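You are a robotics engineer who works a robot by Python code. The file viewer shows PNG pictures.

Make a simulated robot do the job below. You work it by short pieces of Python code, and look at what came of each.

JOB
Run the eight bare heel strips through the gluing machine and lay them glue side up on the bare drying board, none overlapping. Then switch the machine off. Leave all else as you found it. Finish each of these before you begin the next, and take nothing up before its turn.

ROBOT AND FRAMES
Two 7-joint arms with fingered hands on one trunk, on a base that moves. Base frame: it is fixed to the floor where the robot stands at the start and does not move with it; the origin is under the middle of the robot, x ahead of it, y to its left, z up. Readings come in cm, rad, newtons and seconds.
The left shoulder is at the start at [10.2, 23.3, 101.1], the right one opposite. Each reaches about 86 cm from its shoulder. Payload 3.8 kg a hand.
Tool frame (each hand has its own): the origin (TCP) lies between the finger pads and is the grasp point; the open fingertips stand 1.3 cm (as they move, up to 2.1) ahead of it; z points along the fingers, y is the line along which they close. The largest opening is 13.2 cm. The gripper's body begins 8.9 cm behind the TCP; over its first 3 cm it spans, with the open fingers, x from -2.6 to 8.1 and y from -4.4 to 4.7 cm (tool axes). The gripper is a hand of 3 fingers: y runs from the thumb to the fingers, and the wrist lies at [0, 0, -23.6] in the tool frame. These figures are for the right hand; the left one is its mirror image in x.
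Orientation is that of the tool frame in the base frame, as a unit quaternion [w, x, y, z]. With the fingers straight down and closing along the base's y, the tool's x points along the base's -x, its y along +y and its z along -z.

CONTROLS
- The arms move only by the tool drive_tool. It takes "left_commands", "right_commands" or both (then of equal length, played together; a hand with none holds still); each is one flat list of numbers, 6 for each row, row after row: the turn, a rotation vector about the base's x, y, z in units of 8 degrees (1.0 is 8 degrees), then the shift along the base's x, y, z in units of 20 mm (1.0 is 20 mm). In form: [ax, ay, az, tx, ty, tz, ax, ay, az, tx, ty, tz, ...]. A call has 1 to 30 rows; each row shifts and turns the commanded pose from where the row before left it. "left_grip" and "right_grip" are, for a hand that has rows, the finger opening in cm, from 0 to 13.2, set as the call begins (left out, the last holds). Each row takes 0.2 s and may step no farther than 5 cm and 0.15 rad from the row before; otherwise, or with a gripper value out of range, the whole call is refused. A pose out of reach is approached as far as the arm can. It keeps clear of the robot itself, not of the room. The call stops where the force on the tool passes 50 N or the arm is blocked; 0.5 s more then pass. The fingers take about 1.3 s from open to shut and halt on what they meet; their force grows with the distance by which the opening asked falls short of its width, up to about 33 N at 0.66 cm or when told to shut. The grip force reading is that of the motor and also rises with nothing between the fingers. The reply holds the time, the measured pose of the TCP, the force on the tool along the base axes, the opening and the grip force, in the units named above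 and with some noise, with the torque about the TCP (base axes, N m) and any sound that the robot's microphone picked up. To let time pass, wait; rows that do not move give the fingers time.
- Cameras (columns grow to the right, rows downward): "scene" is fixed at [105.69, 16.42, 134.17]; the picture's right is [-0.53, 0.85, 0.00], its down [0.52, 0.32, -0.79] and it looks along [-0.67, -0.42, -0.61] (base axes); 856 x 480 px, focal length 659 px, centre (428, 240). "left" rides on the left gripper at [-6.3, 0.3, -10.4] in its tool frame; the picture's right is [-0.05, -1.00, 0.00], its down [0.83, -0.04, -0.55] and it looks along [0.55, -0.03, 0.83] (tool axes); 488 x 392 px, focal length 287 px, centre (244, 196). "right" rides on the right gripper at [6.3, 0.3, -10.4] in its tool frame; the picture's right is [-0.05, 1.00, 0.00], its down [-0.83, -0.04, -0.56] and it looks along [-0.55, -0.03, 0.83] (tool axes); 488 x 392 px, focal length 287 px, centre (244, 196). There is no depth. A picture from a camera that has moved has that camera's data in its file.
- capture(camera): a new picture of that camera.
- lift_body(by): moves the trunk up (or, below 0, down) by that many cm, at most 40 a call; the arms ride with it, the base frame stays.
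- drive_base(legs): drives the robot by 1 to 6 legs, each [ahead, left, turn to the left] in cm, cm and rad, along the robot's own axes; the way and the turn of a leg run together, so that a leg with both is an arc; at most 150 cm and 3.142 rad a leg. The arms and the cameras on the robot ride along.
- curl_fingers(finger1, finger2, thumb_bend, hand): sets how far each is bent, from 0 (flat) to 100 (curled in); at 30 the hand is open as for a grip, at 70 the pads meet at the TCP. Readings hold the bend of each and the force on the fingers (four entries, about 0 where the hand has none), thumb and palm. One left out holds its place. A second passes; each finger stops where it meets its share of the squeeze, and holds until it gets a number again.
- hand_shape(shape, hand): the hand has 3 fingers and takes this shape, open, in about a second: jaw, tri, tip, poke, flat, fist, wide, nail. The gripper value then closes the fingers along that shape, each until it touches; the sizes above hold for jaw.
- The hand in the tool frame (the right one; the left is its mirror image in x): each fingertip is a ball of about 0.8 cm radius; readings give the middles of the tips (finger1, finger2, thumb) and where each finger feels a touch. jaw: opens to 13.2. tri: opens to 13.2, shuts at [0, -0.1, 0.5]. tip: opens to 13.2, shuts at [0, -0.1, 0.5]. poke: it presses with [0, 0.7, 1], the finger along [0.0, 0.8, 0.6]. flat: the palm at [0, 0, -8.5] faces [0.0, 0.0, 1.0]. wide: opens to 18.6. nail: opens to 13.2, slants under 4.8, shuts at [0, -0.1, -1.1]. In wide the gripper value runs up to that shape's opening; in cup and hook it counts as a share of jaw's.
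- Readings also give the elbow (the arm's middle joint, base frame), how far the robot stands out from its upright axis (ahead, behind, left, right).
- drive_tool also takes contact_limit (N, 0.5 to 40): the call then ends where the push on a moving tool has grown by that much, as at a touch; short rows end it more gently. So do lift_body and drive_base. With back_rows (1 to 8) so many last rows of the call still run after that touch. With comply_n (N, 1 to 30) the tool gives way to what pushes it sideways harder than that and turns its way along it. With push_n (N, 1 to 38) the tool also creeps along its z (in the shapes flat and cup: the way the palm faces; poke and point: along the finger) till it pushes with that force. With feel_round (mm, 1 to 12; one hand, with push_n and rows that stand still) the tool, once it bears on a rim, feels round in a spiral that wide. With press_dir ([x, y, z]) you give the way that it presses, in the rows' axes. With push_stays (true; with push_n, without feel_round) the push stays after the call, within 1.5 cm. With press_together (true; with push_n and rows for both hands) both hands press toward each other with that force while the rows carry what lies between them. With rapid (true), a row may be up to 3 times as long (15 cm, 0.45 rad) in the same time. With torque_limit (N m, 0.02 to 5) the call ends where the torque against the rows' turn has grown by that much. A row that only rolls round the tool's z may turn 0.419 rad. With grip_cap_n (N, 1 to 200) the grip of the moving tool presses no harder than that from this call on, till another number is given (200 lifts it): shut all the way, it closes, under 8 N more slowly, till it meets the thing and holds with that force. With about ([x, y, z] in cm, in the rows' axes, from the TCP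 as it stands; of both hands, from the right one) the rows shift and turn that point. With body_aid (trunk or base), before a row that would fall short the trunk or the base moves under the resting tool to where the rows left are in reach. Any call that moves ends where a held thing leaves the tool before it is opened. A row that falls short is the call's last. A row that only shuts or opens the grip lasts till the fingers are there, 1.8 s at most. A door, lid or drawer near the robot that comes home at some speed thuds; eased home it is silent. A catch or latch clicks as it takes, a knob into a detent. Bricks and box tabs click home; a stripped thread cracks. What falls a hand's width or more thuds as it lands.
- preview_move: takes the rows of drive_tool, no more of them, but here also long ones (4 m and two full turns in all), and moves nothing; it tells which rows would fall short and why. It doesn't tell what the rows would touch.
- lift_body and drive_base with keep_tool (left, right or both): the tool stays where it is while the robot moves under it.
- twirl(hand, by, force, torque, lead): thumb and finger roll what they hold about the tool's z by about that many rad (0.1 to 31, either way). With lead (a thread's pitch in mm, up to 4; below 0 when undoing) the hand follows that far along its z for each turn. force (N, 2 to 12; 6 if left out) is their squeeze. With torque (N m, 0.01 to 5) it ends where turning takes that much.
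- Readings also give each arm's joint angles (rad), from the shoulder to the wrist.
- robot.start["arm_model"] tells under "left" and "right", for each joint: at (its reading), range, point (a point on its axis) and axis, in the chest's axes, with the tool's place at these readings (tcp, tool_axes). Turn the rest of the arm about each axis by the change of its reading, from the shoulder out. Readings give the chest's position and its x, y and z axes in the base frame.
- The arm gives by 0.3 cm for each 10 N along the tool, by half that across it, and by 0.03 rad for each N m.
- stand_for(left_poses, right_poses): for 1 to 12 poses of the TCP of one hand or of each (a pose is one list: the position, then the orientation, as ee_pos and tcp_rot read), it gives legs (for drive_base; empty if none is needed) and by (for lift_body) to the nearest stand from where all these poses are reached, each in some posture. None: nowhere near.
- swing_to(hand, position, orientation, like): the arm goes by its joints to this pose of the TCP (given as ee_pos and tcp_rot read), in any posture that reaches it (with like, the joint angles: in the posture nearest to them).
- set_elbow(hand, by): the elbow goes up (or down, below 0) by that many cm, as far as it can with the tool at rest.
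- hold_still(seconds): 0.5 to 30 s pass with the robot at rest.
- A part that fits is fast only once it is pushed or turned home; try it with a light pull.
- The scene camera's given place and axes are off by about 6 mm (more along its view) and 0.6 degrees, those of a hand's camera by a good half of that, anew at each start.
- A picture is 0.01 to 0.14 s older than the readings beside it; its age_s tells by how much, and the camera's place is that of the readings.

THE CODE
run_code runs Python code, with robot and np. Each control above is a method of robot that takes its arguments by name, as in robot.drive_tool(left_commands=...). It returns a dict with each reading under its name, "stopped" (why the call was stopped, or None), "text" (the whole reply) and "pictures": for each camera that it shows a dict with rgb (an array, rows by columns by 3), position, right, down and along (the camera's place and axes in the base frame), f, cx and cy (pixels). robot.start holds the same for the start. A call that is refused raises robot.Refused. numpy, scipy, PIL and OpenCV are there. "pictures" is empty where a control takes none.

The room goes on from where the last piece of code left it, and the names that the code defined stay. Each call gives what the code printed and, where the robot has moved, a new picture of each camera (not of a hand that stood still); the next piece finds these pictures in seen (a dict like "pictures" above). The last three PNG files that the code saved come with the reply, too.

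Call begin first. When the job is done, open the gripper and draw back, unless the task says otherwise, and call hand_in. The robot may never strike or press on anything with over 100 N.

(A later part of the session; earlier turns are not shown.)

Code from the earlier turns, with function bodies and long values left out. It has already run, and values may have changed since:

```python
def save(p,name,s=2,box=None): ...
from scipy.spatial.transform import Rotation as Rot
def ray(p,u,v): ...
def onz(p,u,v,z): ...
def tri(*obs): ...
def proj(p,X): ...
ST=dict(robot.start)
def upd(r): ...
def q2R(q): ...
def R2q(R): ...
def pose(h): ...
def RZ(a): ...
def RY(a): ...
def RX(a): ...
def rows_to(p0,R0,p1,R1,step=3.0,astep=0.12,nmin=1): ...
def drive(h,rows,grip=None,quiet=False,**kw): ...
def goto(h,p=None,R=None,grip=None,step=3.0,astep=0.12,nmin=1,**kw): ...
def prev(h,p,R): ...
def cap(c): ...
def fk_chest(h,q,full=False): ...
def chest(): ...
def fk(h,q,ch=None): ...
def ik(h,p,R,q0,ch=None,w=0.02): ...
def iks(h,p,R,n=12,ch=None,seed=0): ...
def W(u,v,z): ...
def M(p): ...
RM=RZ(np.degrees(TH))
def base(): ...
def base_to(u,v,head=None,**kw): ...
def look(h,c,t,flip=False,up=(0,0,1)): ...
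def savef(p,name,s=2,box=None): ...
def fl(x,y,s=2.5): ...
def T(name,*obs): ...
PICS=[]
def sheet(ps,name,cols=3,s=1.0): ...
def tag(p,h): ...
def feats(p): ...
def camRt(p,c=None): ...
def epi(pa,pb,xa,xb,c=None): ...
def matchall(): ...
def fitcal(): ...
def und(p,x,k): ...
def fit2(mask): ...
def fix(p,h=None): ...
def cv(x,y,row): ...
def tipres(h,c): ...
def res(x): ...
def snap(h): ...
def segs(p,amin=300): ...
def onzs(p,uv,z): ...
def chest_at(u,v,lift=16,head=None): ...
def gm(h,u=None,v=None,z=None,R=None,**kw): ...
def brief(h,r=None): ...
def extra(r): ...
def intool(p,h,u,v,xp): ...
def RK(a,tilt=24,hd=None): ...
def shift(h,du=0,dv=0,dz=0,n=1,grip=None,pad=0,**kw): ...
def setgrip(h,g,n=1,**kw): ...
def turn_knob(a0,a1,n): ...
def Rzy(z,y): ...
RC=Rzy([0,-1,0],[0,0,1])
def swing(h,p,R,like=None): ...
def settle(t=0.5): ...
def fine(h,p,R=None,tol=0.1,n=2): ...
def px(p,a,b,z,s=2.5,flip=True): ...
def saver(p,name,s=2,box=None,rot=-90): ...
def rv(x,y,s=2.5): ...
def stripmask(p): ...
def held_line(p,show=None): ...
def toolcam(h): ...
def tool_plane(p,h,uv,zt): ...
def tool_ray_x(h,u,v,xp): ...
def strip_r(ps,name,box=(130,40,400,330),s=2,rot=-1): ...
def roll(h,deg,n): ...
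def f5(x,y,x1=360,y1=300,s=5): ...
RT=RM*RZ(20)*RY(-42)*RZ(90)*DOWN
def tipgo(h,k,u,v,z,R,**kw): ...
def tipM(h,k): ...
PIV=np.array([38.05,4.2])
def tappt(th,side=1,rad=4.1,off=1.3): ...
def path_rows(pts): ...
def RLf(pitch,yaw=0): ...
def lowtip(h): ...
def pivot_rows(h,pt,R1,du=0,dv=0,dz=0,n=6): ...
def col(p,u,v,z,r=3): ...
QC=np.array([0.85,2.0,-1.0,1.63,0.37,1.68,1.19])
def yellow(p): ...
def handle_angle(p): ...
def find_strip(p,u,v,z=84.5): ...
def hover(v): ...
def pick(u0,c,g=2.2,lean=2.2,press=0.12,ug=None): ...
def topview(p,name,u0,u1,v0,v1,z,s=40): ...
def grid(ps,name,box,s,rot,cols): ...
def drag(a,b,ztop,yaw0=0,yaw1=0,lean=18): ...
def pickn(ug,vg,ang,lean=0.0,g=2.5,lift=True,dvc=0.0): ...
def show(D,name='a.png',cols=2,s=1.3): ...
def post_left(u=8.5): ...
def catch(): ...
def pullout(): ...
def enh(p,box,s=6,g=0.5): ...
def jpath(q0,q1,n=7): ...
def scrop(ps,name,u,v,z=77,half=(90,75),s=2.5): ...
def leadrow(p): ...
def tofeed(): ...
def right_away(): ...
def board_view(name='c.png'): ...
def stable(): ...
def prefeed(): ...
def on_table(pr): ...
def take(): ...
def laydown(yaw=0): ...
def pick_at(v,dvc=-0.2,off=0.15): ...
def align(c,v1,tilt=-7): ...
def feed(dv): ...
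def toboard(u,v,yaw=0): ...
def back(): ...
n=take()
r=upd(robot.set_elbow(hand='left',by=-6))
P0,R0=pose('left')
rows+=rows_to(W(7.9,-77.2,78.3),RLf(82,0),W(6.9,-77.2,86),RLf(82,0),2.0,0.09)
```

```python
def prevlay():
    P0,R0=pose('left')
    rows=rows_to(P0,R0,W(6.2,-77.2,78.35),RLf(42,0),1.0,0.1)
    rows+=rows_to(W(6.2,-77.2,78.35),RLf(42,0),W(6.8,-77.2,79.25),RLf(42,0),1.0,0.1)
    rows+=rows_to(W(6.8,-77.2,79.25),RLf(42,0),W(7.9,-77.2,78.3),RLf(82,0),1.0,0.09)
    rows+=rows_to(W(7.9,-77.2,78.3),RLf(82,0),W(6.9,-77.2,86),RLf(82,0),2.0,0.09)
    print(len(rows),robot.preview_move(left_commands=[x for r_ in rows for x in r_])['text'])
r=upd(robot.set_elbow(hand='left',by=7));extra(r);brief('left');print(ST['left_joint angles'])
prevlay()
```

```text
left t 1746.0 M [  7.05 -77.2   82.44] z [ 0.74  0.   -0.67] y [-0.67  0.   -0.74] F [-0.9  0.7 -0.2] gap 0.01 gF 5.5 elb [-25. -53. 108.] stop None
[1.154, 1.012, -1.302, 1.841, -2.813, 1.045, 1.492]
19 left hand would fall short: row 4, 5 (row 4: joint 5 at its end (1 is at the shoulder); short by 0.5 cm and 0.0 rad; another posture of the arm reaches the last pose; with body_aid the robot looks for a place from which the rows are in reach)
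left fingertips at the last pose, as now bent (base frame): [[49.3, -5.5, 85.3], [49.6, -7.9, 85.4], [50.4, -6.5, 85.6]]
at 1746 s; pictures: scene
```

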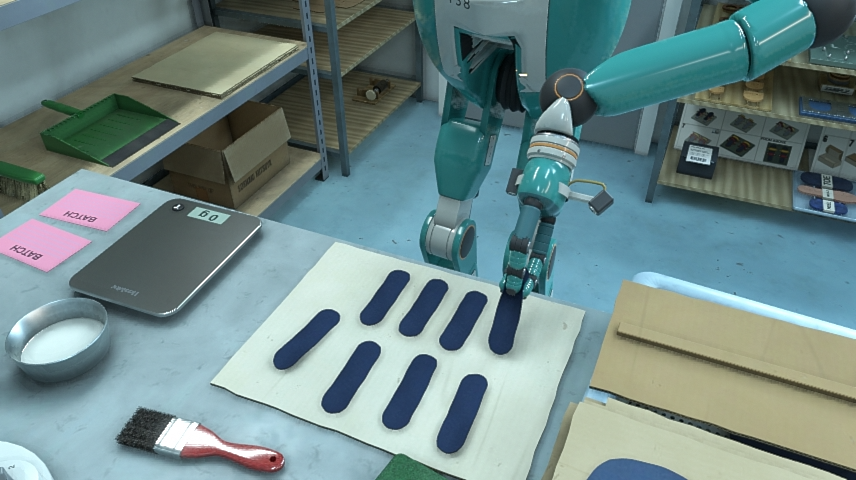

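```python
r=upd(robot.set_elbow(hand='left',by=10));extra(r);brief('left');print(ST['left_joint angles'])
prevlay()
```

```text
left t 1749.7 M [  7.07 -77.16  82.35] z [ 0.74  0.   -0.67] y [-0.67  0.   -0.74] F [0.4 0.2 0.7] gap 0.01 gF 4.2 elb [-20. -57. 118.] stop None
[1.644, 0.986, -1.97, 1.84, -2.822, 0.904, 1.988]
19 left hand would fall short: row 4, 5 (row 4: joint 5 at its end (1 is at the shoulder); short by 0.9 cm and 0.0 rad; another posture of the arm reaches the last pose; with body_aid the robot looks for a place from which the rows are in reach)
left fingertips at the last pose, as now bent (base frame): [[49.3, -5.5, 85.4], [49.6, -7.9, 85.5], [50.4, -6.6, 85.7]]
at 1750 s; pictures: scene
```

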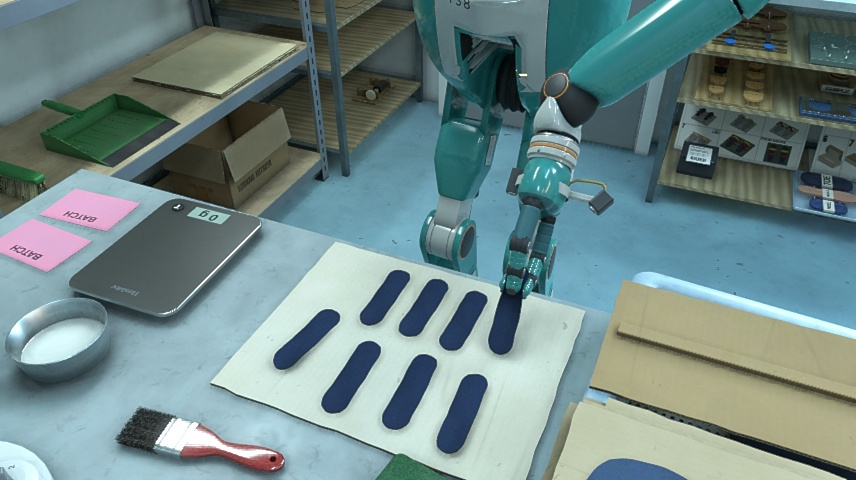

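```python
shift('left',dz=1.0,quiet=True)
r=upd(robot.lift_body(by=-7,keep_tool='left'));extra(r);brief('left');brief('right');print(ST['left_joint angles'])
prevlay()
```

```text
left t 1754.2 M [  7.02 -77.15  83.66] z [ 0.75  0.   -0.66] y [-0.66  0.   -0.75] F [-0.1 -0.7 -0.7] gap 0.01 gF 5.0 elb [-20. -54. 116.] stop None
right t 1754.2 M [ -18.87 -119.5   107.32] z [-0.    0.01 -1.  ] y [0.01 1.   0.01] F [ 0.4 -0.4 -1.1] gap 3.64 gF 0.0 elb [ -25. -146.  119.] stop None
[2.004, 1.236, -1.932, 2.126, -2.677, 1.026, 1.873]
20 every row is in reach
left fingertips at the last pose, as now bent (base frame): [[49.3, -5.5, 85.1], [49.6, -7.9, 85.2], [50.4, -6.6, 85.4]]
at 1754 s; pictures: scene, right, left
```

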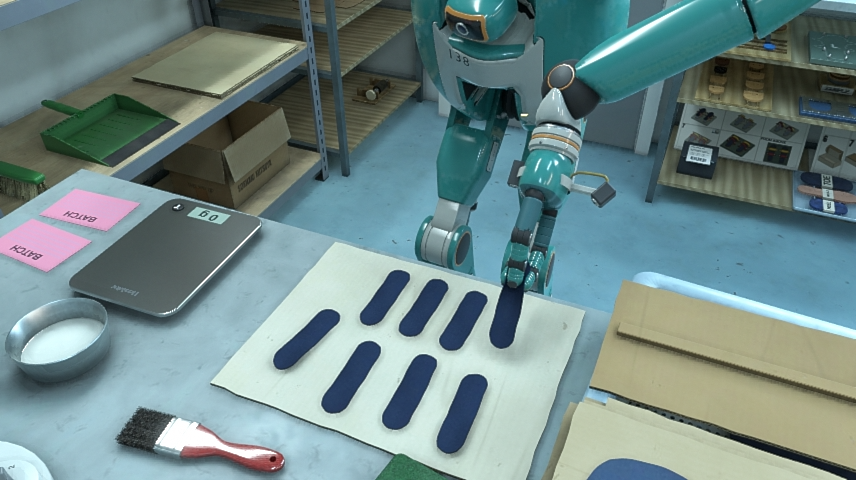

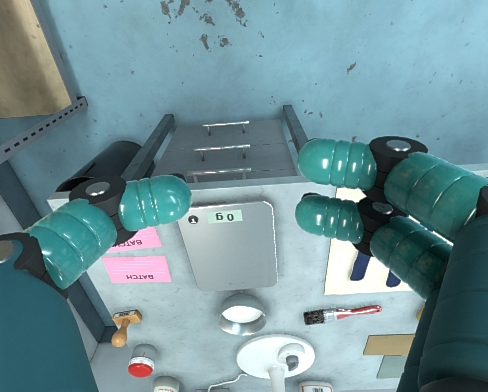

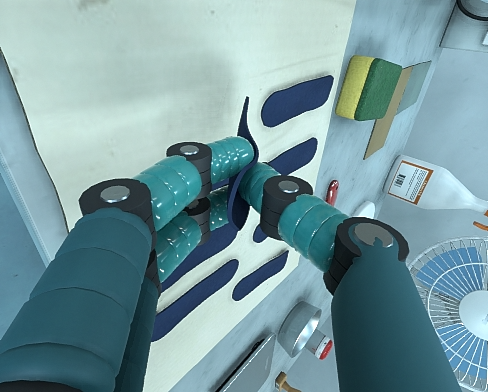

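```python
gm('left',8.3,-77.2,82.6,RLf(42,0),quiet=True)
gm('left',7.2,-77.2,80.4,RLf(42,0),quiet=True,step=0.7);settle()
S=[cap('scene')]
z=M(pose('left')[0])[2]
shift('left',dz=78.35-z,du=-0.8,n=6,contact_limit=3)
S.append(cap('scene'))
scrop(S,'a.png',7,-77)
```

```text
left t 1760.6 M [  6.64 -77.3   78.24] z [ 0.74  0.   -0.67] y [-0.67  0.   -0.74] F [-0.   0.4  0.1] gap 0.01 gF 4.8 elb [-19. -55. 112.] stop None
at 1761 s; pictures: scene, left, a.png
```

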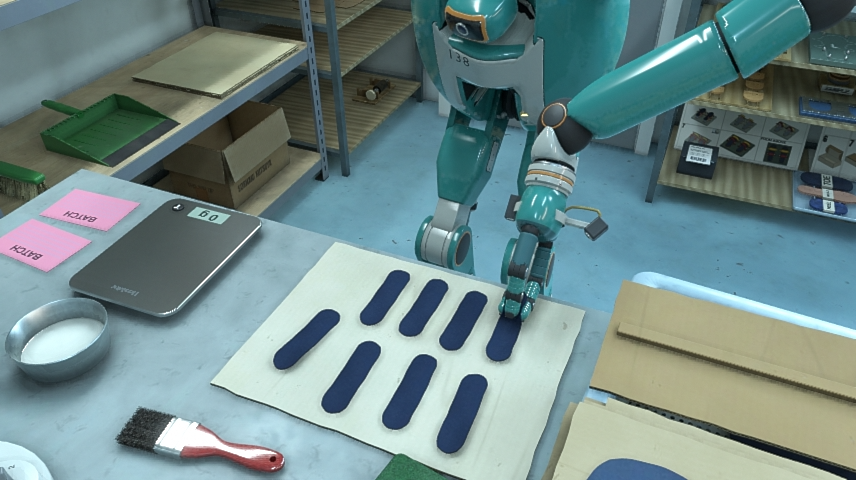

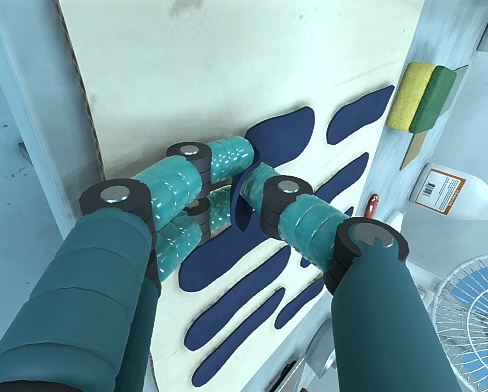

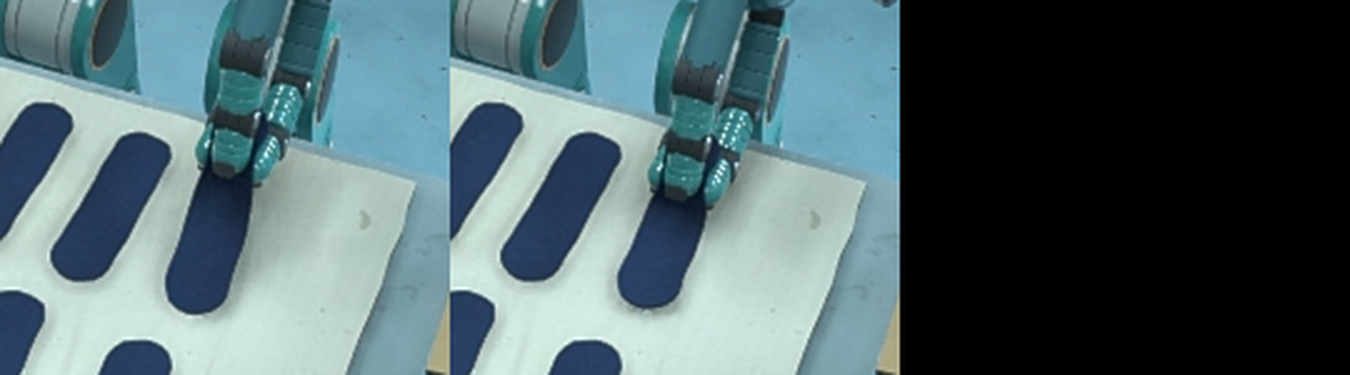

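```python
S=[]
shift('left',dz=0.95,du=0.5,grip=2.5,pad=2,grip_cap_n=200,quiet=True);S.append(cap('scene'))
drive('left',pivot_rows('left',lowtip('left'),RLf(82,0),du=0.0,dz=0.1,n=8));S.append(cap('scene'))
print([tipM('left',k) for k in range(3)])
shift('left',du=-0.4,dz=0.2,n=2,pad=1,grip=5,quiet=True);S.append(cap('scene'))
shift('left',du=-0.6,dz=0.35,n=2,pad=1,grip=7.5);S.append(cap('scene'))
scrop(S,'a.png',7,-77);p=snap('left')
```

```text
left t 1765.8 M [  8.02 -77.28  78.22] z [ 0.14 -0.   -0.99] y [-0.99 -0.   -0.14] F [ 0.4 -0.3  0.7] gap 2.53 gF 0.1 elb [-15. -60. 116.] stop None
[array([  6.12, -76.09,  77.43]), array([  6.08, -78.5 ,  77.44]), array([ 10.21, -77.25,  78.1 ])]
left t 1767.7 M [  6.94 -77.47  78.96] z [ 0.14 -0.   -0.99] y [-0.99 -0.   -0.14] F [ 0.4 -1.  -0.7] gap 7.44 gF 0.0 elb [-16. -59. 116.] stop None
at 1768 s; pictures: scene, left, a.png
```

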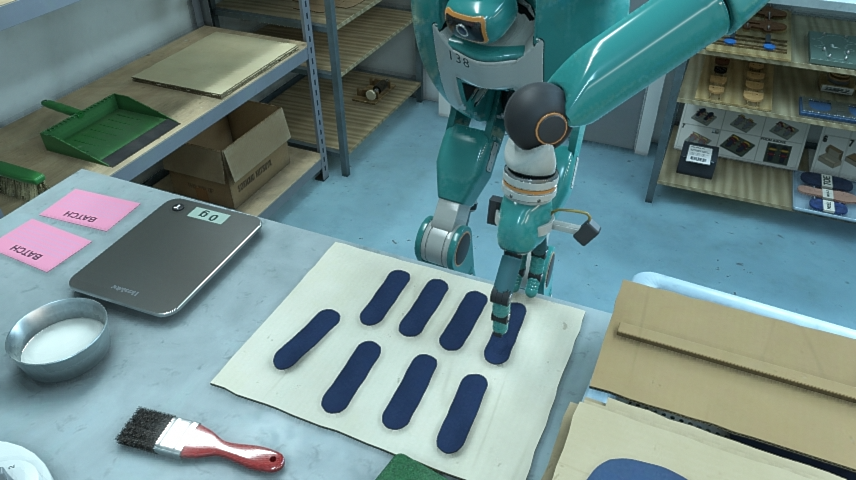

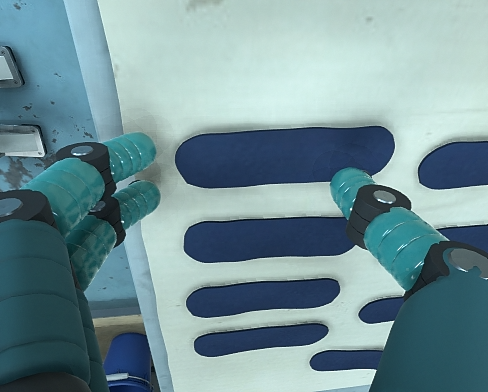

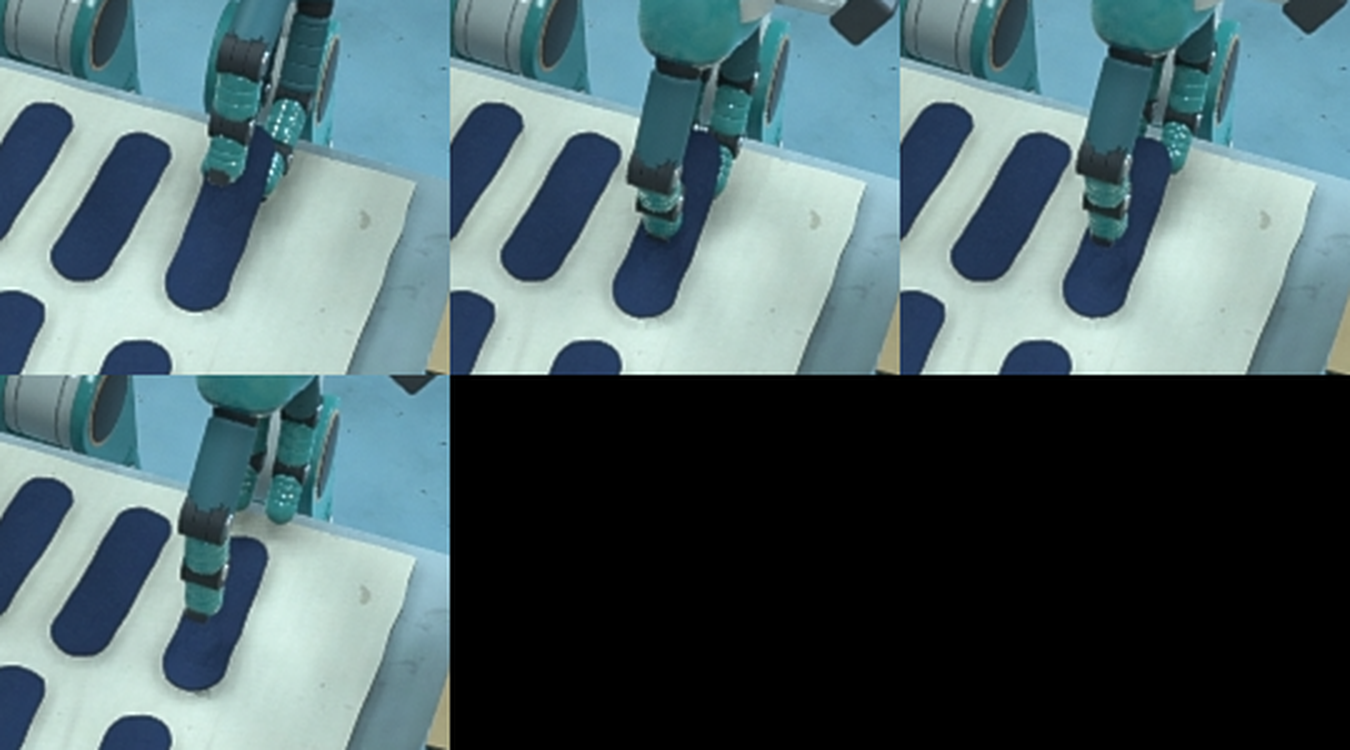

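```python
shift('left',dz=7,n=3,quiet=True)
r=upd(robot.lift_body(by=7));extra(r);brief('left');brief('right')
gm('left',14,-80,98,RLf(75,0),grip=11);settle();print(ST['left_joint angles'])
p=snap('left');saver(p,'a.png',2,rot=90)
board_view()
```

```text
left t 1772.8 M [  7.17 -77.1   92.66] z [ 0.14  0.   -0.99] y [-0.99 -0.   -0.14] F [-0.1  0.4  0.4] gap 7.44 gF 0.1 elb [-20. -59. 121.] stop None
right t 1772.8 M [ -18.79 -119.45  114.1 ] z [-0.01  0.01 -1.  ] y [0.01 1.   0.01] F [-0.2 -1.3 -0.3] gap 3.64 gF 0.0 elb [ -26. -145.  124.] stop None
left t 1774.0 M [ 13.89 -80.2   98.27] z [ 0.26 -0.   -0.97] y [-0.97  0.   -0.26] F [-0.5 -0.4  1. ] gap 10.91 gF 0.0 elb [-17. -64. 122.] stop None
[1.785, 0.806, -1.431, 1.098, -1.562, 1.316, 0.689]
on board: u 4.5..15.3 v -94.4..-91.5
on board: u 4.0..15.0 v -89.0..-86.1
on board: u 4.2..15.0 v -83.5..-80.6
on board: u 4.1..14.9 v -78.1..-75.1
on board: u 15.0..25.7 v -100.1..-96.3
on board: u 17.7..28.7 v -91.8..-88.8
on board: u 17.0..27.8 v -84.9..-81.8
on board: u 17.3..28.2 v -78.6..-75.4
at 1775 s; pictures: scene, right, left, a.png, c.png
```

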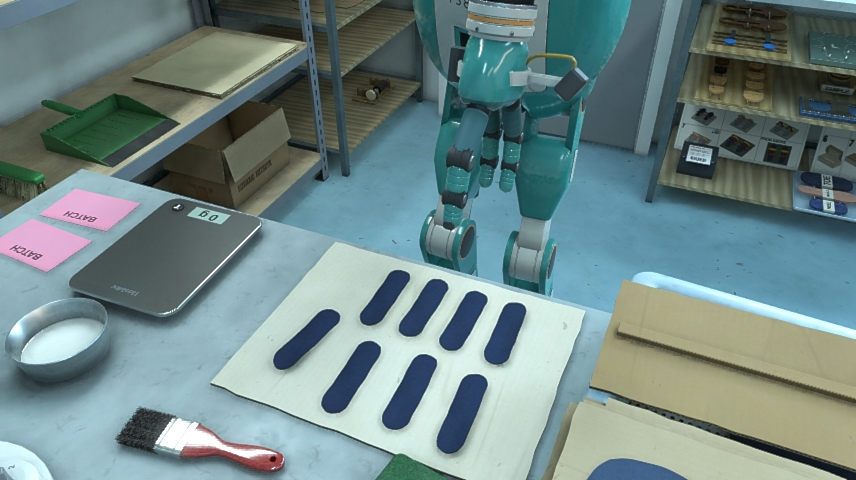

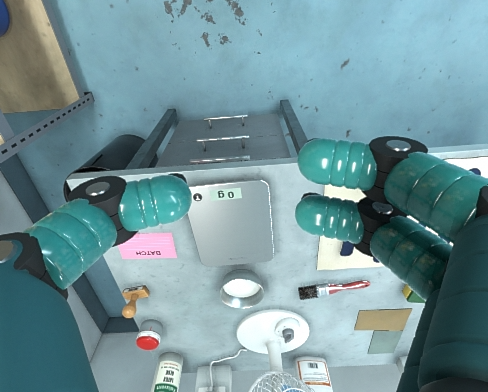

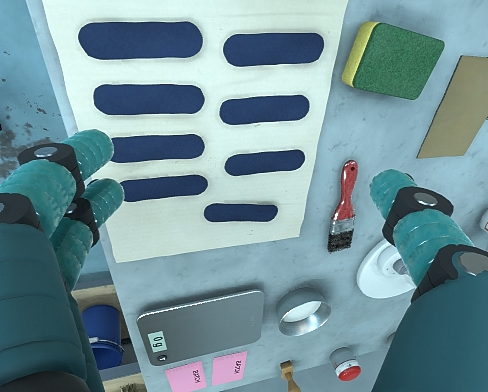

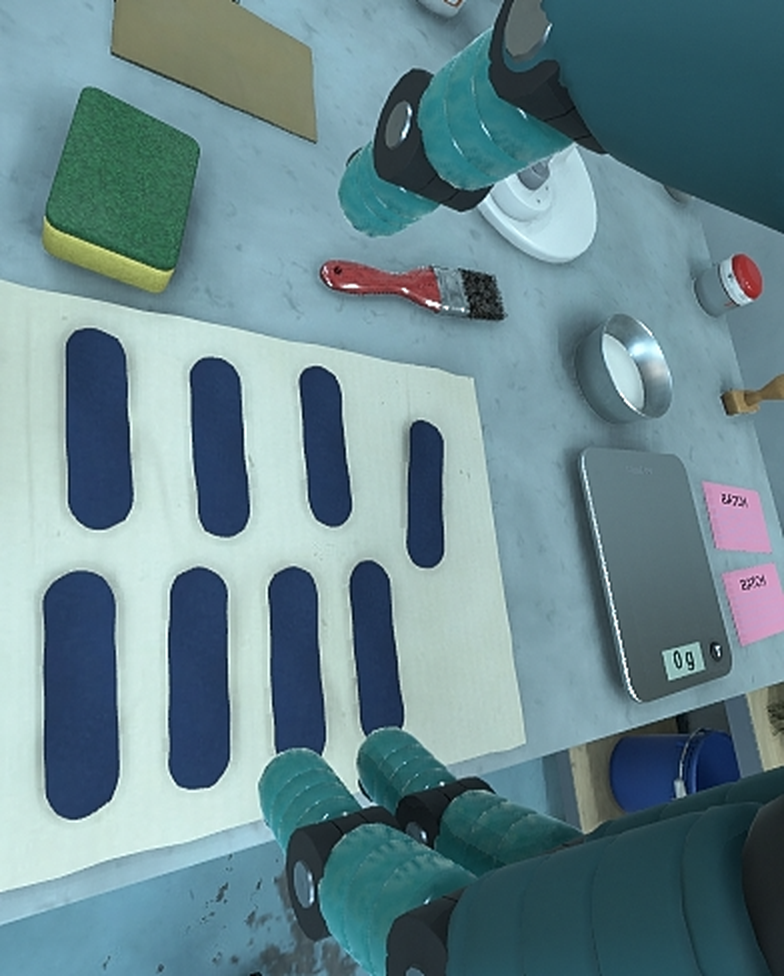

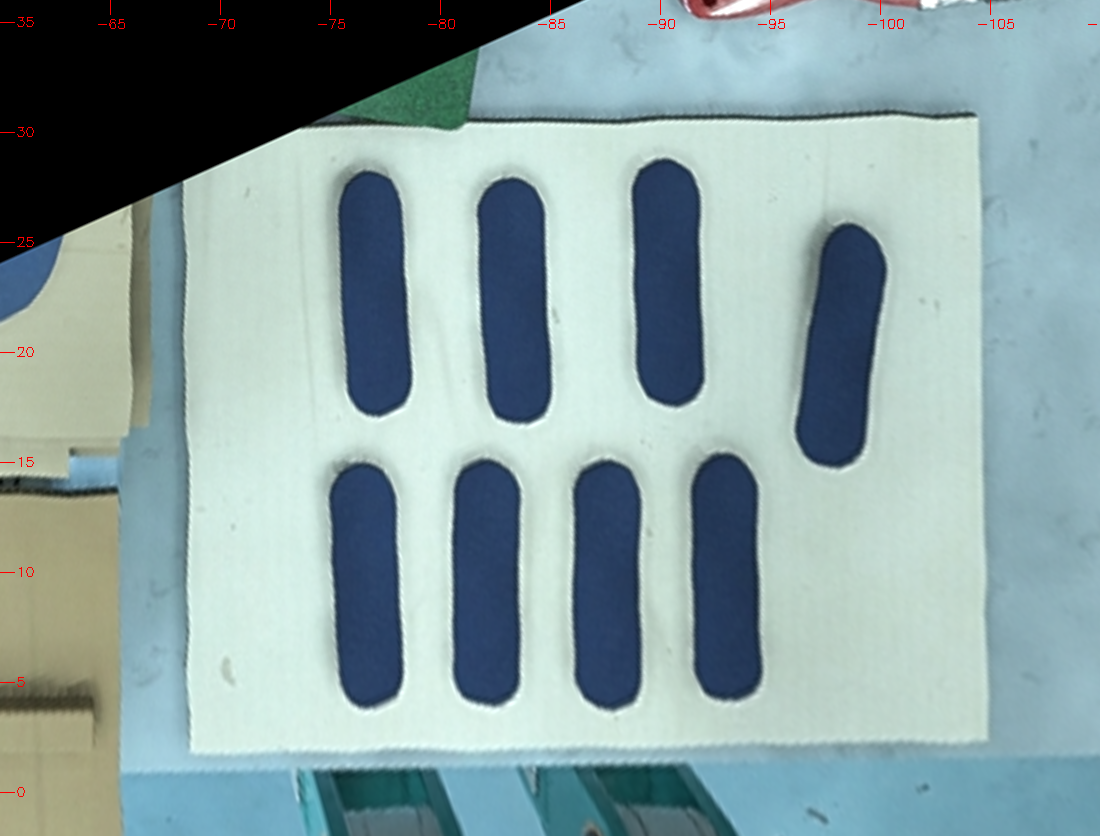

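```python
gm('left',5,-82,104,RLf(55,-30),grip=4.0);q0=np.array(ST['left_joint angles']);print(q0)
q1,e=ik('left',W(-9,-66,115),RC,QC);print(q1,e);jpath(q0,q1)
print('RT',[RM.inv().apply(RT.apply(a)).round(2) for a in np.eye(3)])
print(chest(),ST.get('trunk travel'))
print([l for l in ST['text'].split('\n') if 'trunk' in l or 'stands' in l])
```

```text
left t 1779.0 M [  4.8  -82.12 104.14] z [ 0.5  -0.29 -0.82] y [-0.71  0.41 -0.58] F [ 0.9 -0.3  0.1] gap 4.11 gF 0.1 elb [-26. -52. 124.] stop None
[ 1.71  1.26 -1.31  1.88 -1.7   0.99  0.57]
[ 1.04  1.65 -1.01  1.43  0.18  1.51  1.37] 1.8320374548352244e-05
   [  4.78 -81.95 104.14] [ 0.5  -0.29 -0.82] [-0.71  0.41 -0.58] [-26. -52. 124.]
   [  0.86 -78.12 100.3 ] [ 0.26 -0.35 -0.9 ] [-0.95  0.07 -0.3 ] [-27. -50. 123.]
   [ -3.4  -75.85  99.02] [ 0.05 -0.48 -0.88] [-0.97 -0.23  0.07] [-29. -48. 121.]
   [ -6.83 -74.42 100.34] [-0.1  -0.66 -0.75] [-0.8  -0.39  0.45] [-32. -47. 121.]
   [ -8.78 -72.85 103.87] [-0.15 -0.83 -0.53] [-0.52 -0.39  0.76] [-34. -45. 120.]
   [ -9.29 -70.23 108.98] [-0.1  -0.96 -0.27] [-0.23 -0.25  0.94] [-36. -44. 120.]
   [ -9. -66. 115.] [-0. -1. -0.] [0. 0. 1.] [-38. -44. 121.]
RT [array([ 0.34, -0.94, -0.  ]), array([-0.7 , -0.25, -0.67]), array([ 0.63,  0.23, -0.74])]
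(array([ -6.37, -35.23, 116.65]), array([[ 0.97, -0.13,  0.21],
       [ 0.13,  0.99,  0.03],
       [-0.21,  0.  ,  0.98]])) None
['trunk travel left (down, up): [-46.2, 2.0]', 'stands out: [61.0, 28.0, 53.3, 54.1]']
at 1779 s; pictures: scene, left
```

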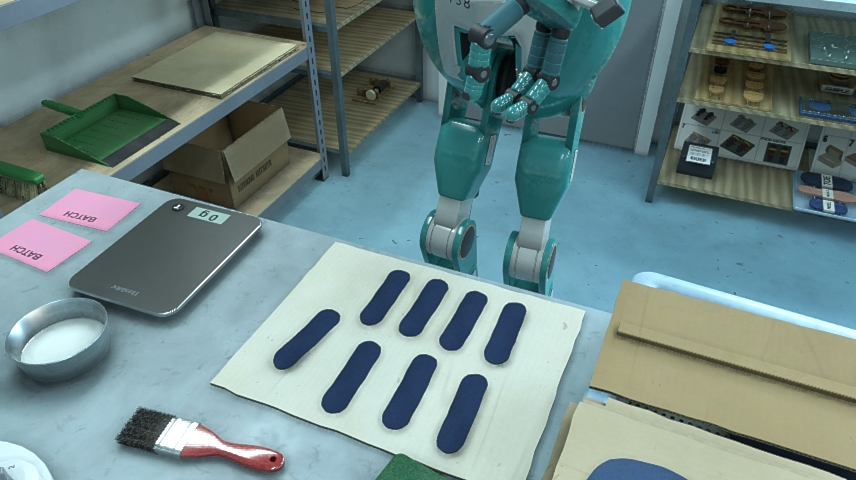

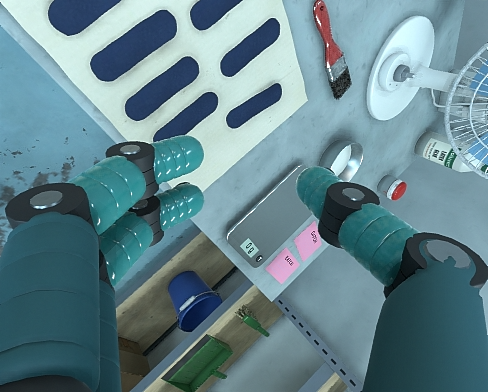

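```python
for t in (0.4,1.0):
    q=q0+(q1-q0)*t;P,A,_=fk('left',q)
    try: swing('left',P,Rot.from_matrix(A),q)
    except robot.Refused as ex: print(t,ex)
assert M(pose('left')[0])[2]>112
base_to(-37,-10)
brief('left');brief('right');print(ST['right_joint angles'])
r=upd(robot.hand_shape(shape='jaw',hand='right'))
r=drive('right',[[0]*6]*4,grip=3.5,quiet=True)
gm('left',3,28,122,RC,quiet=True)
base_to(-29,-8)
p=snap('left');saver(p,'a.png',2);brief('left');brief('right')
```

```text
left t 1782.6 M [ -4.97 -75.12  99.34] z [-0.02 -0.55 -0.83] y [-0.92 -0.32  0.23] F [ 0.4 -0.4 -0.9] gap 3.96 gF 0.2 elb [-30. -47. 121.] stop None
   q [1.422, 1.422, -1.164, 1.709, -0.955, 1.201, 0.899]
left t 1784.9 M [ -9.03 -65.95 114.88] z [-0. -1. -0.] y [ 0. -0.  1.] F [ 0.3  0.1 -0.1] gap 3.96 gF 0.0 elb [-38. -44. 120.] stop None
   q [1.019, 1.641, -0.983, 1.429, 0.171, 1.513, 1.375]
base [-37.59  -7.7    0.  ] 0.15 stop None t 1793.3
left t 1793.3 M [  5.02  25.36 114.93] z [ 0.02 -1.   -0.01] y [-0.   -0.01  1.  ] F [-0.1 -1.5  0. ] gap 3.96 gF 0.0 elb [-25.  47. 120.] stop None
right t 1793.3 M [ -3.7  -28.42 114.16] z [-0.    0.01 -1.  ] y [-0.01  1.    0.01] F [ 0.1 -0.2  0.2] gap 3.64 gF 0.1 elb [-11. -54. 124.] stop None
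[1.606, 1.25, -0.616, 2.117, 2.054, -2.011, -0.18]
base [-28.86  -8.07   0.  ] 0.137 stop None t 1800.1
left t 1800.1 M [ 11.68  27.14 122.09] z [-0.02 -1.    0.  ] y [-0.  0.  1.] F [-0.8 -0.2 -0.3] gap 3.96 gF 0.0 elb [-18.  47. 123.] stop None
right t 1800.1 M [  4.35 -29.15 114.27] z [-0.    0.01 -1.  ] y [0.   1.   0.01] F [ 0.4 -0.5 -0.4] gap 3.57 gF 0.1 elb [ -3. -54. 124.] stop None
at 1800 s; pictures: scene, right, left, a.png
```

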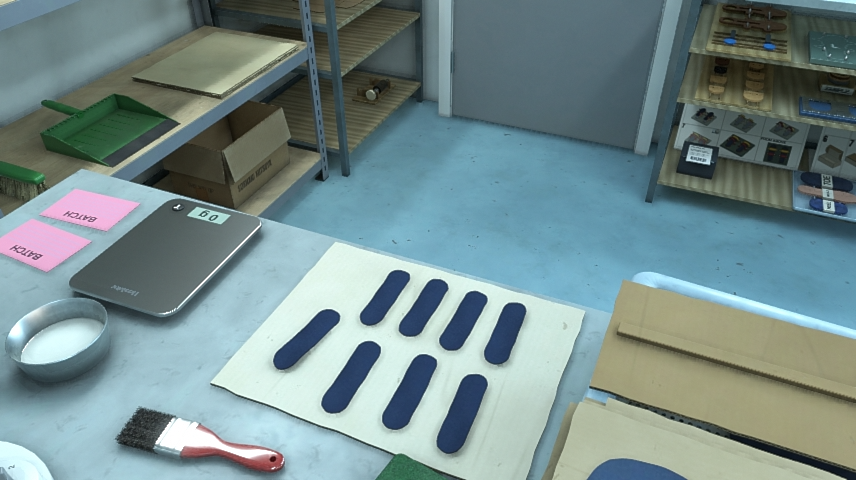

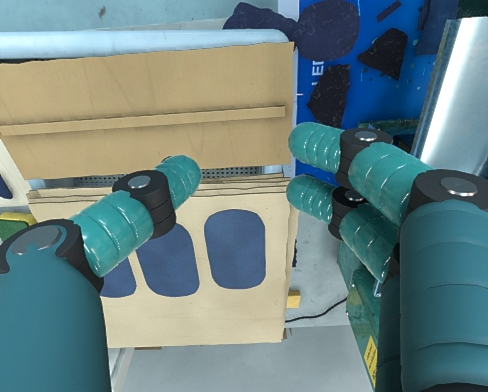

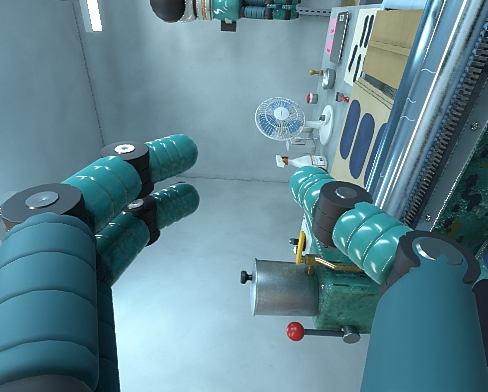

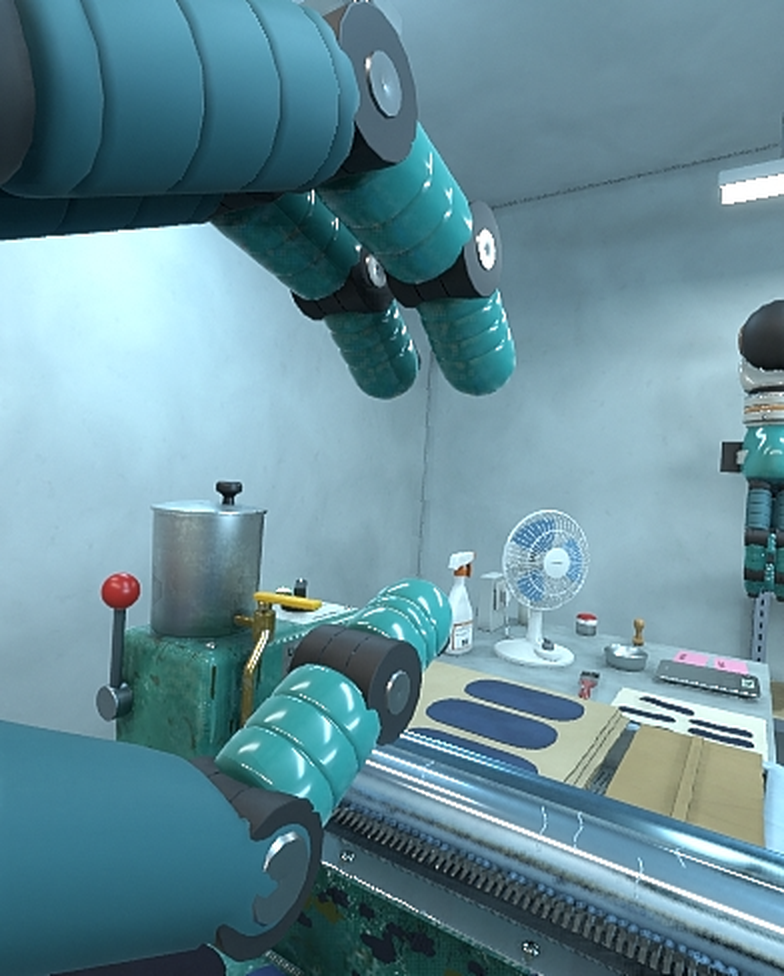

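```python
tip=np.array(ST['right_fingertips'][2]);print(tip)
for th in (85,60,30,0): print(th,tappt(th,-1).round(2))
Ppre=W(30,6.5,117)-RT.apply(tip)
prev('right',Ppre,RT)
for th in (88,45,0):
    a=tappt(th,-1);print(th,[ (round(m,2),q.round(2),M(e).round(0)) for m,q,e in iks('right',W(a[0],a[1],111.7)-RT.apply(tip),RT,n=6)[:2]])
```

```text
[-0.11 -2.73  0.43]
85 [33.85  5.14]
60 [33.85  3.28]
30 [34.87  1.3 ]
0 [36.75  0.1 ]
every row is in reach
right fingertips at the last pose, as now bent (base frame): [[58.7, 76.5, 113.3], [57.6, 78.6, 113.4], [61.5, 79.3, 117.0]]
88 [(np.float64(0.76), array([ 1.96,  0.44, -1.27,  1.33, -2.01,  1.24,  1.05]), array([  7., -29., 125.])), (np.float64(0.76), array([ 2.21,  0.47, -1.66,  1.33, -1.72,  0.97,  1.14]), array([  4., -28., 132.]))]
45 [(np.float64(0.8), array([ 1.96,  0.54, -1.31,  1.41,  1.17, -1.21, -2.08]), array([  7., -32., 126.])), (np.float64(0.76), array([ 2.2 ,  0.56, -1.68,  1.41, -1.73,  0.95,  1.14]), array([  4., -31., 132.]))]
0 [(np.float64(0.87), array([ 2.04,  0.58, -1.47,  1.36,  1.3 , -1.07, -2.13]), array([  6., -33., 128.])), (np.float64(0.81), array([ 1.92,  0.56, -1.26,  1.35,  1.16, -1.2 , -2.18]), array([  7., -33., 125.]))]
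at 1802 s; pictures: scene
```

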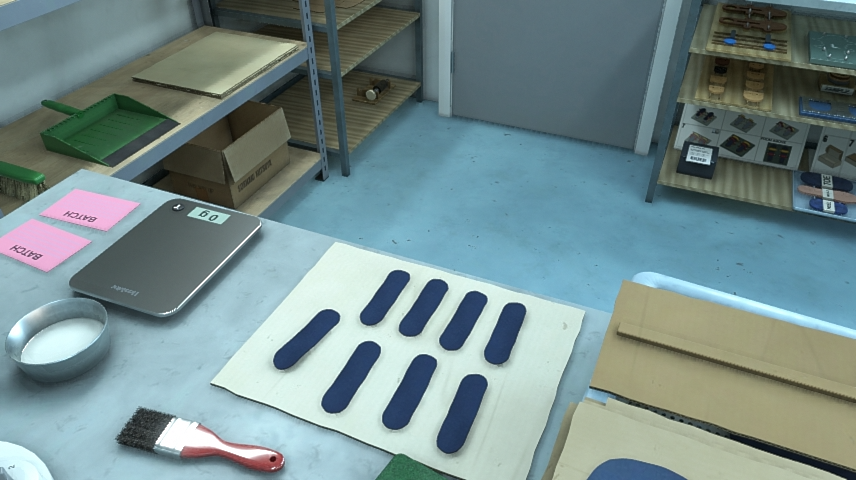

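```python
RV=RM*RX(45)*RM.inv()*RC
print(RM.inv().apply(RV.apply([0,0,1])))
gm('left',25,20,127,RV,grip=9);settle()
p=snap('left');print(handle_angle(p))
goto('right',Ppre,RT)
tipgo('right',2,34.0,6.6,115.5,RT);settle()
p=snap('left');saver(p,'a.png',2);print(handle_angle(p),tipM('right',2),ST['right_joint angles'])
savef(snap('right'),'b.png',1.5)
```

```text
[-0.   -0.71 -0.71]
left t 1806.2 M [ 24.99  20.04 126.95] z [-0.   -0.71 -0.71] y [-0.   -0.71  0.71] F [-0.7  1.1 -0.5] gap 8.88 gF 0.0 elb [ -2.  35. 129.] stop None
(82.9, array([35.53,  4.6 ]))
right t 1811.0 M [ 27.83   5.5  115.49] z [ 0.63  0.23 -0.74] y [-0.69 -0.26 -0.67] F [-0.4 -0.6 -0.5] gap 3.57 gF 0.1 elb [  6. -29. 129.] stop None
right t 1811.9 M [ 32.1    5.69 113.99] z [ 0.62  0.23 -0.75] y [-0.7  -0.25 -0.66] F [-0.  -0.2  0.6] gap 3.57 gF 0.0 elb [  6. -28. 128.] stop None
(83.5, array([33.92,  4.44])) [ 34.23   6.56 115.46] [2.054, 0.41, -1.279, 1.225, 1.234, -1.25, -2.142]
at 1813 s; pictures: scene, right, left, a.png, b.png
```

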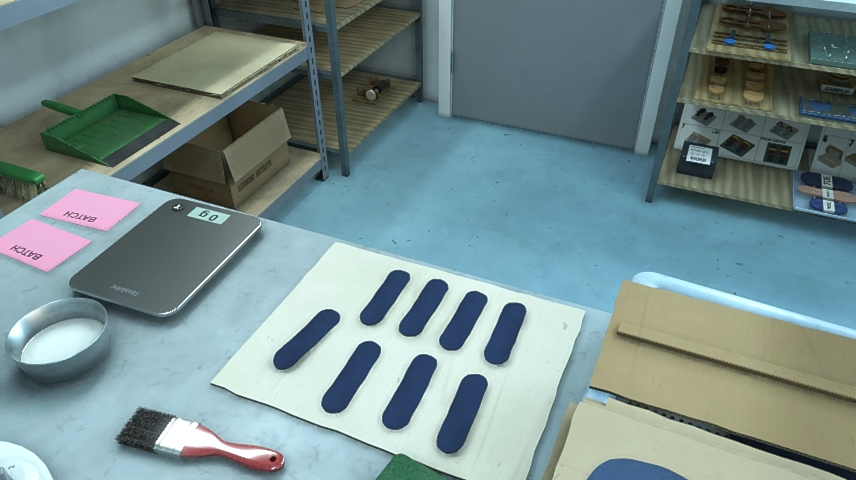

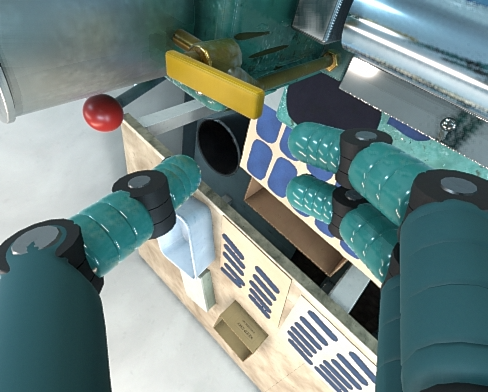

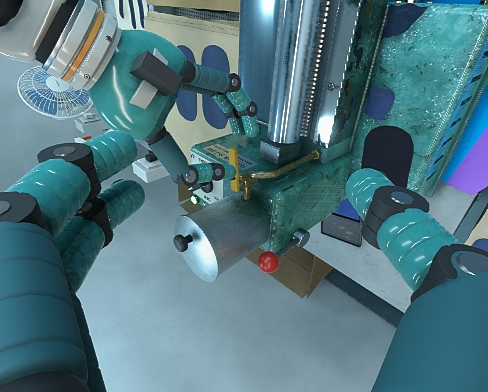

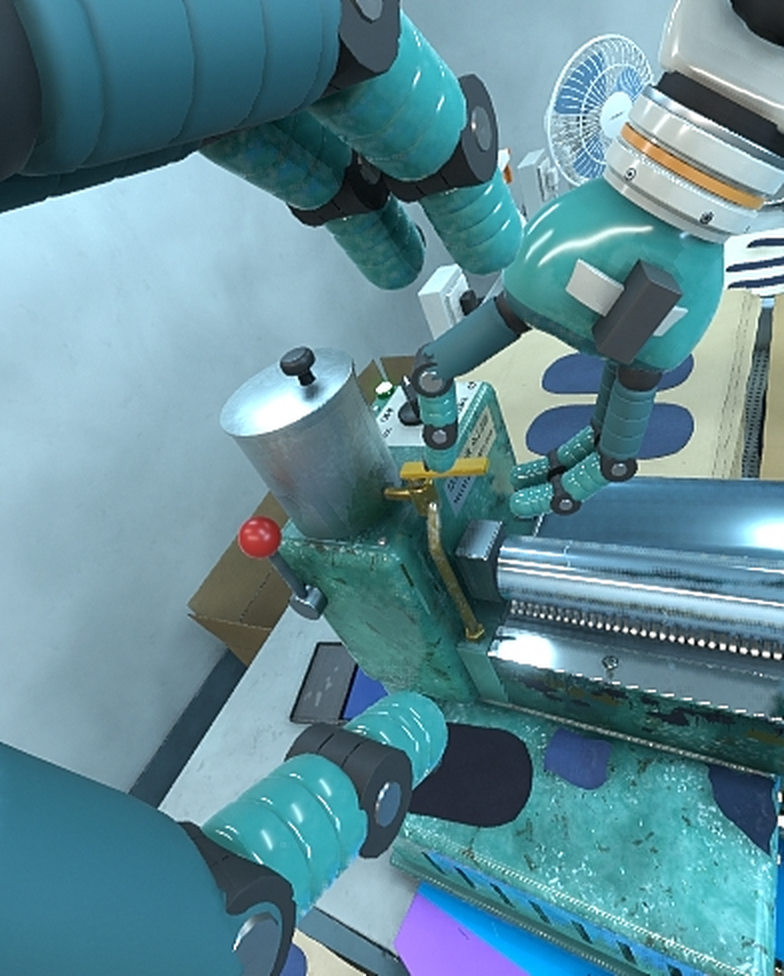

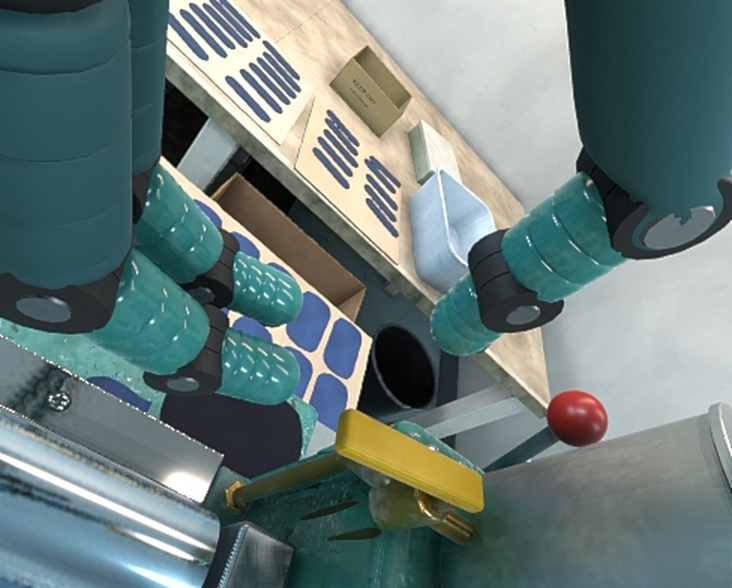

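```python
pl,pr=PICS[-2],PICS[-1]
T('end',(pr,260,100),(pl,232,148.5));T('root',(pr,168,62),(pl,235,191))
r=tipgo('right',2,34.1,6.5,111.7,RT,step=0.8,contact_limit=4);print(tipM('right',2))
assert not r['stopped']
m=tipM('right',2)
pts=[(m[0],m[1],111.7)]+[(*tappt(th,-1,4.0),111.7) for th in (95,87,79,71,63,55,47)]
r=drive('right',path_rows(pts),contact_limit=23);settle()
print(tipM('right',2),ST['right_finger forces']);brief('right')
p=snap('left');saver(p,'a.png',4,box=(170,90,310,240));savef(snap('right'),'b.png',1.5)
```

```text
end [ 33.47   3.62 112.02] [0.14, 0.14]
root [ 39.12   4.53 112.17] [0.16, 0.16]
right t 1817.1 M [ 31.93   5.68 110.23] z [ 0.63  0.24 -0.74] y [-0.7  -0.25 -0.67] F [-0.5 -1.   0.2] gap 3.57 gF 0.2 elb [  7. -28. 126.] stop None
[ 34.06   6.58 111.75]
right t 1819.4 M [ 31.54   2.8  110.12] z [ 0.62  0.25 -0.74] y [-0.69 -0.28 -0.67] F [-1.  18.9  0.4] gap 3.55 gF 0.0 elb [  7. -32. 125.] stop None
[ 33.56   3.56 111.54] [0.0, 0.0, 0.1, 0.0, 16.6, 0.0]
right t 1820.0 M [ 31.56   2.77 110.14] z [ 0.62  0.25 -0.74] y [-0.69 -0.28 -0.67] F [-1.  17.9  1.2] gap 3.51 gF 0.0 elb [  7. -31. 126.] stop None
at 1820 s; pictures: scene, right, a.png, b.png
```

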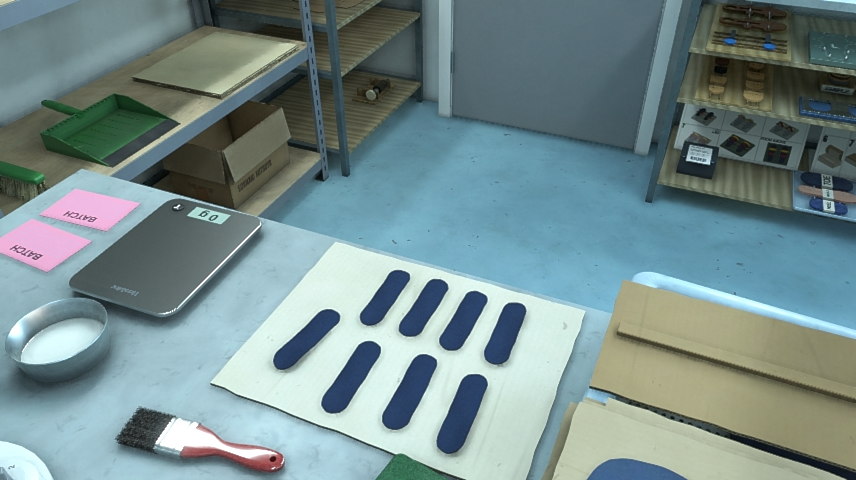

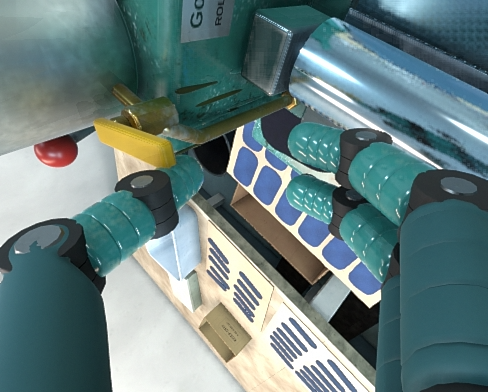

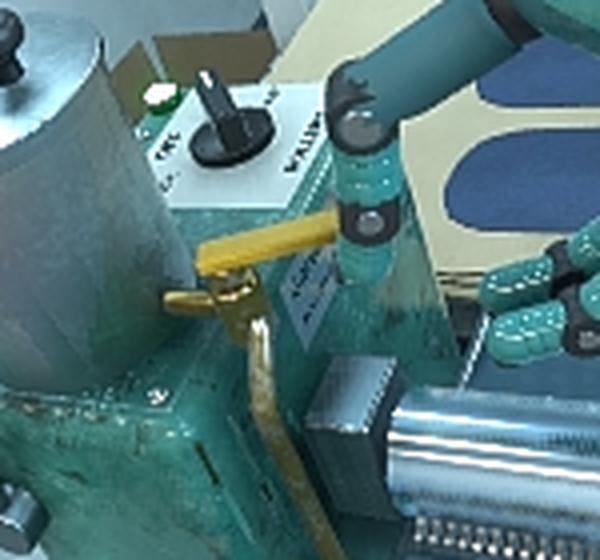

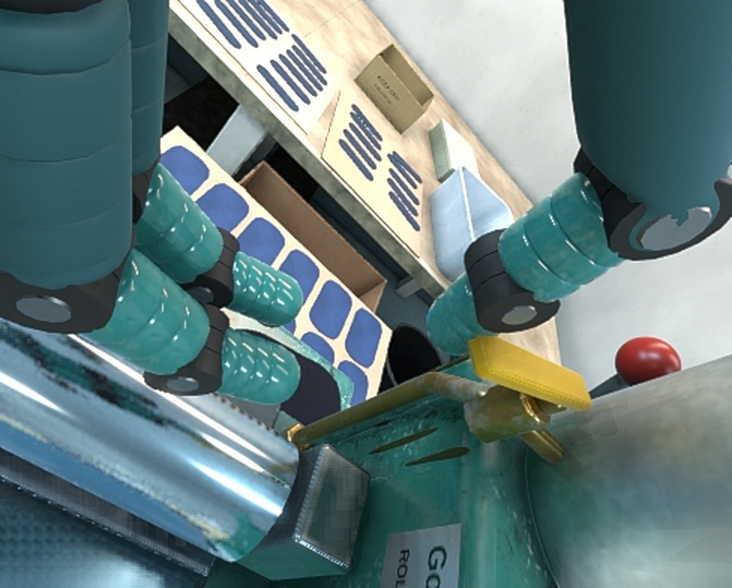

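```python
shift('right',dv=1.6,du=-0.3,n=3);settle()
p=snap('left');print(handle_angle(p),tipM('right',2))
def tap_state():
    m=tipM('right',2);d=m[:2]-PIV;r_=np.linalg.norm(d);a=np.degrees(np.arctan2(-d[0],-d[1]))-np.degrees(np.arcsin(1.3/r_))
    F=RM.inv().apply(ST['right_ft_force'])
    print('tip',m,'implied th %.1f rad %.2f'%(a,np.sqrt(r_**2-1.69)),'F',F.round(1),ST['right_finger forces']);return a,np.linalg.norm(F)
a=tappt(68,-1,3.5);tipgo('right',2,a[0],a[1],111.6,RT,contact_limit=6,quiet=True);settle();tap_state()
for th in (58,52,44,36):
    a=tappt(th,-1,3.6);r=tipgo('right',2,a[0],a[1],111.6,RT,contact_limit=20,quiet=True,nmin=2);settle()
    an,F=tap_state()
    if F>27: break
p=snap('left');saver(p,'a.png',4,box=(170,90,310,240));savef(snap('right'),'b.png',1.5);print(handle_angle(p))
```

```text
right t 1823.6 M [ 31.73   3.17 110.19] z [ 0.63  0.23 -0.74] y [-0.7  -0.26 -0.67] F [ 0.1  1.3 -0.9] gap 3.32 gF 0.0 elb [  7. -31. 126.] stop None
(63.4, array([36.67,  4.45])) [ 33.75   3.98 111.69]
tip [ 34.55   4.08 111.58] implied th 66.3 rad 3.26 F [-0.6  0.4  0. ] [0.0, 0.0, 0.0, 0.1, 0.6, 0.1]
tip [ 34.05   3.92 111.62] implied th 67.1 rad 3.79 F [-0.   6.  -0.1] [0.1, 0.0, 0.1, 0.0, 6.1, 0.0]
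tip [ 34.18   3.63 111.57] implied th 62.2 rad 3.69 F [-4.  16.7 -1.6] [0.1, 0.0, 0.0, 0.1, 17.4, 0.0]
tip [ 34.05   2.43 111.38] implied th 48.8 rad 4.17 F [-9.  15.5 -1. ] [0.0, 0.1, 0.0, 0.0, 17.4, 0.0]
tip [ 34.28   1.81 111.72] implied th 40.6 rad 4.27 F [-17.4   9.7  -4.1] [0.1, 0.1, 0.1, 0.0, 19.4, 0.1]
(37.0, array([36.91,  3.93]))
at 1832 s; pictures: scene, right, a.png, b.png
```

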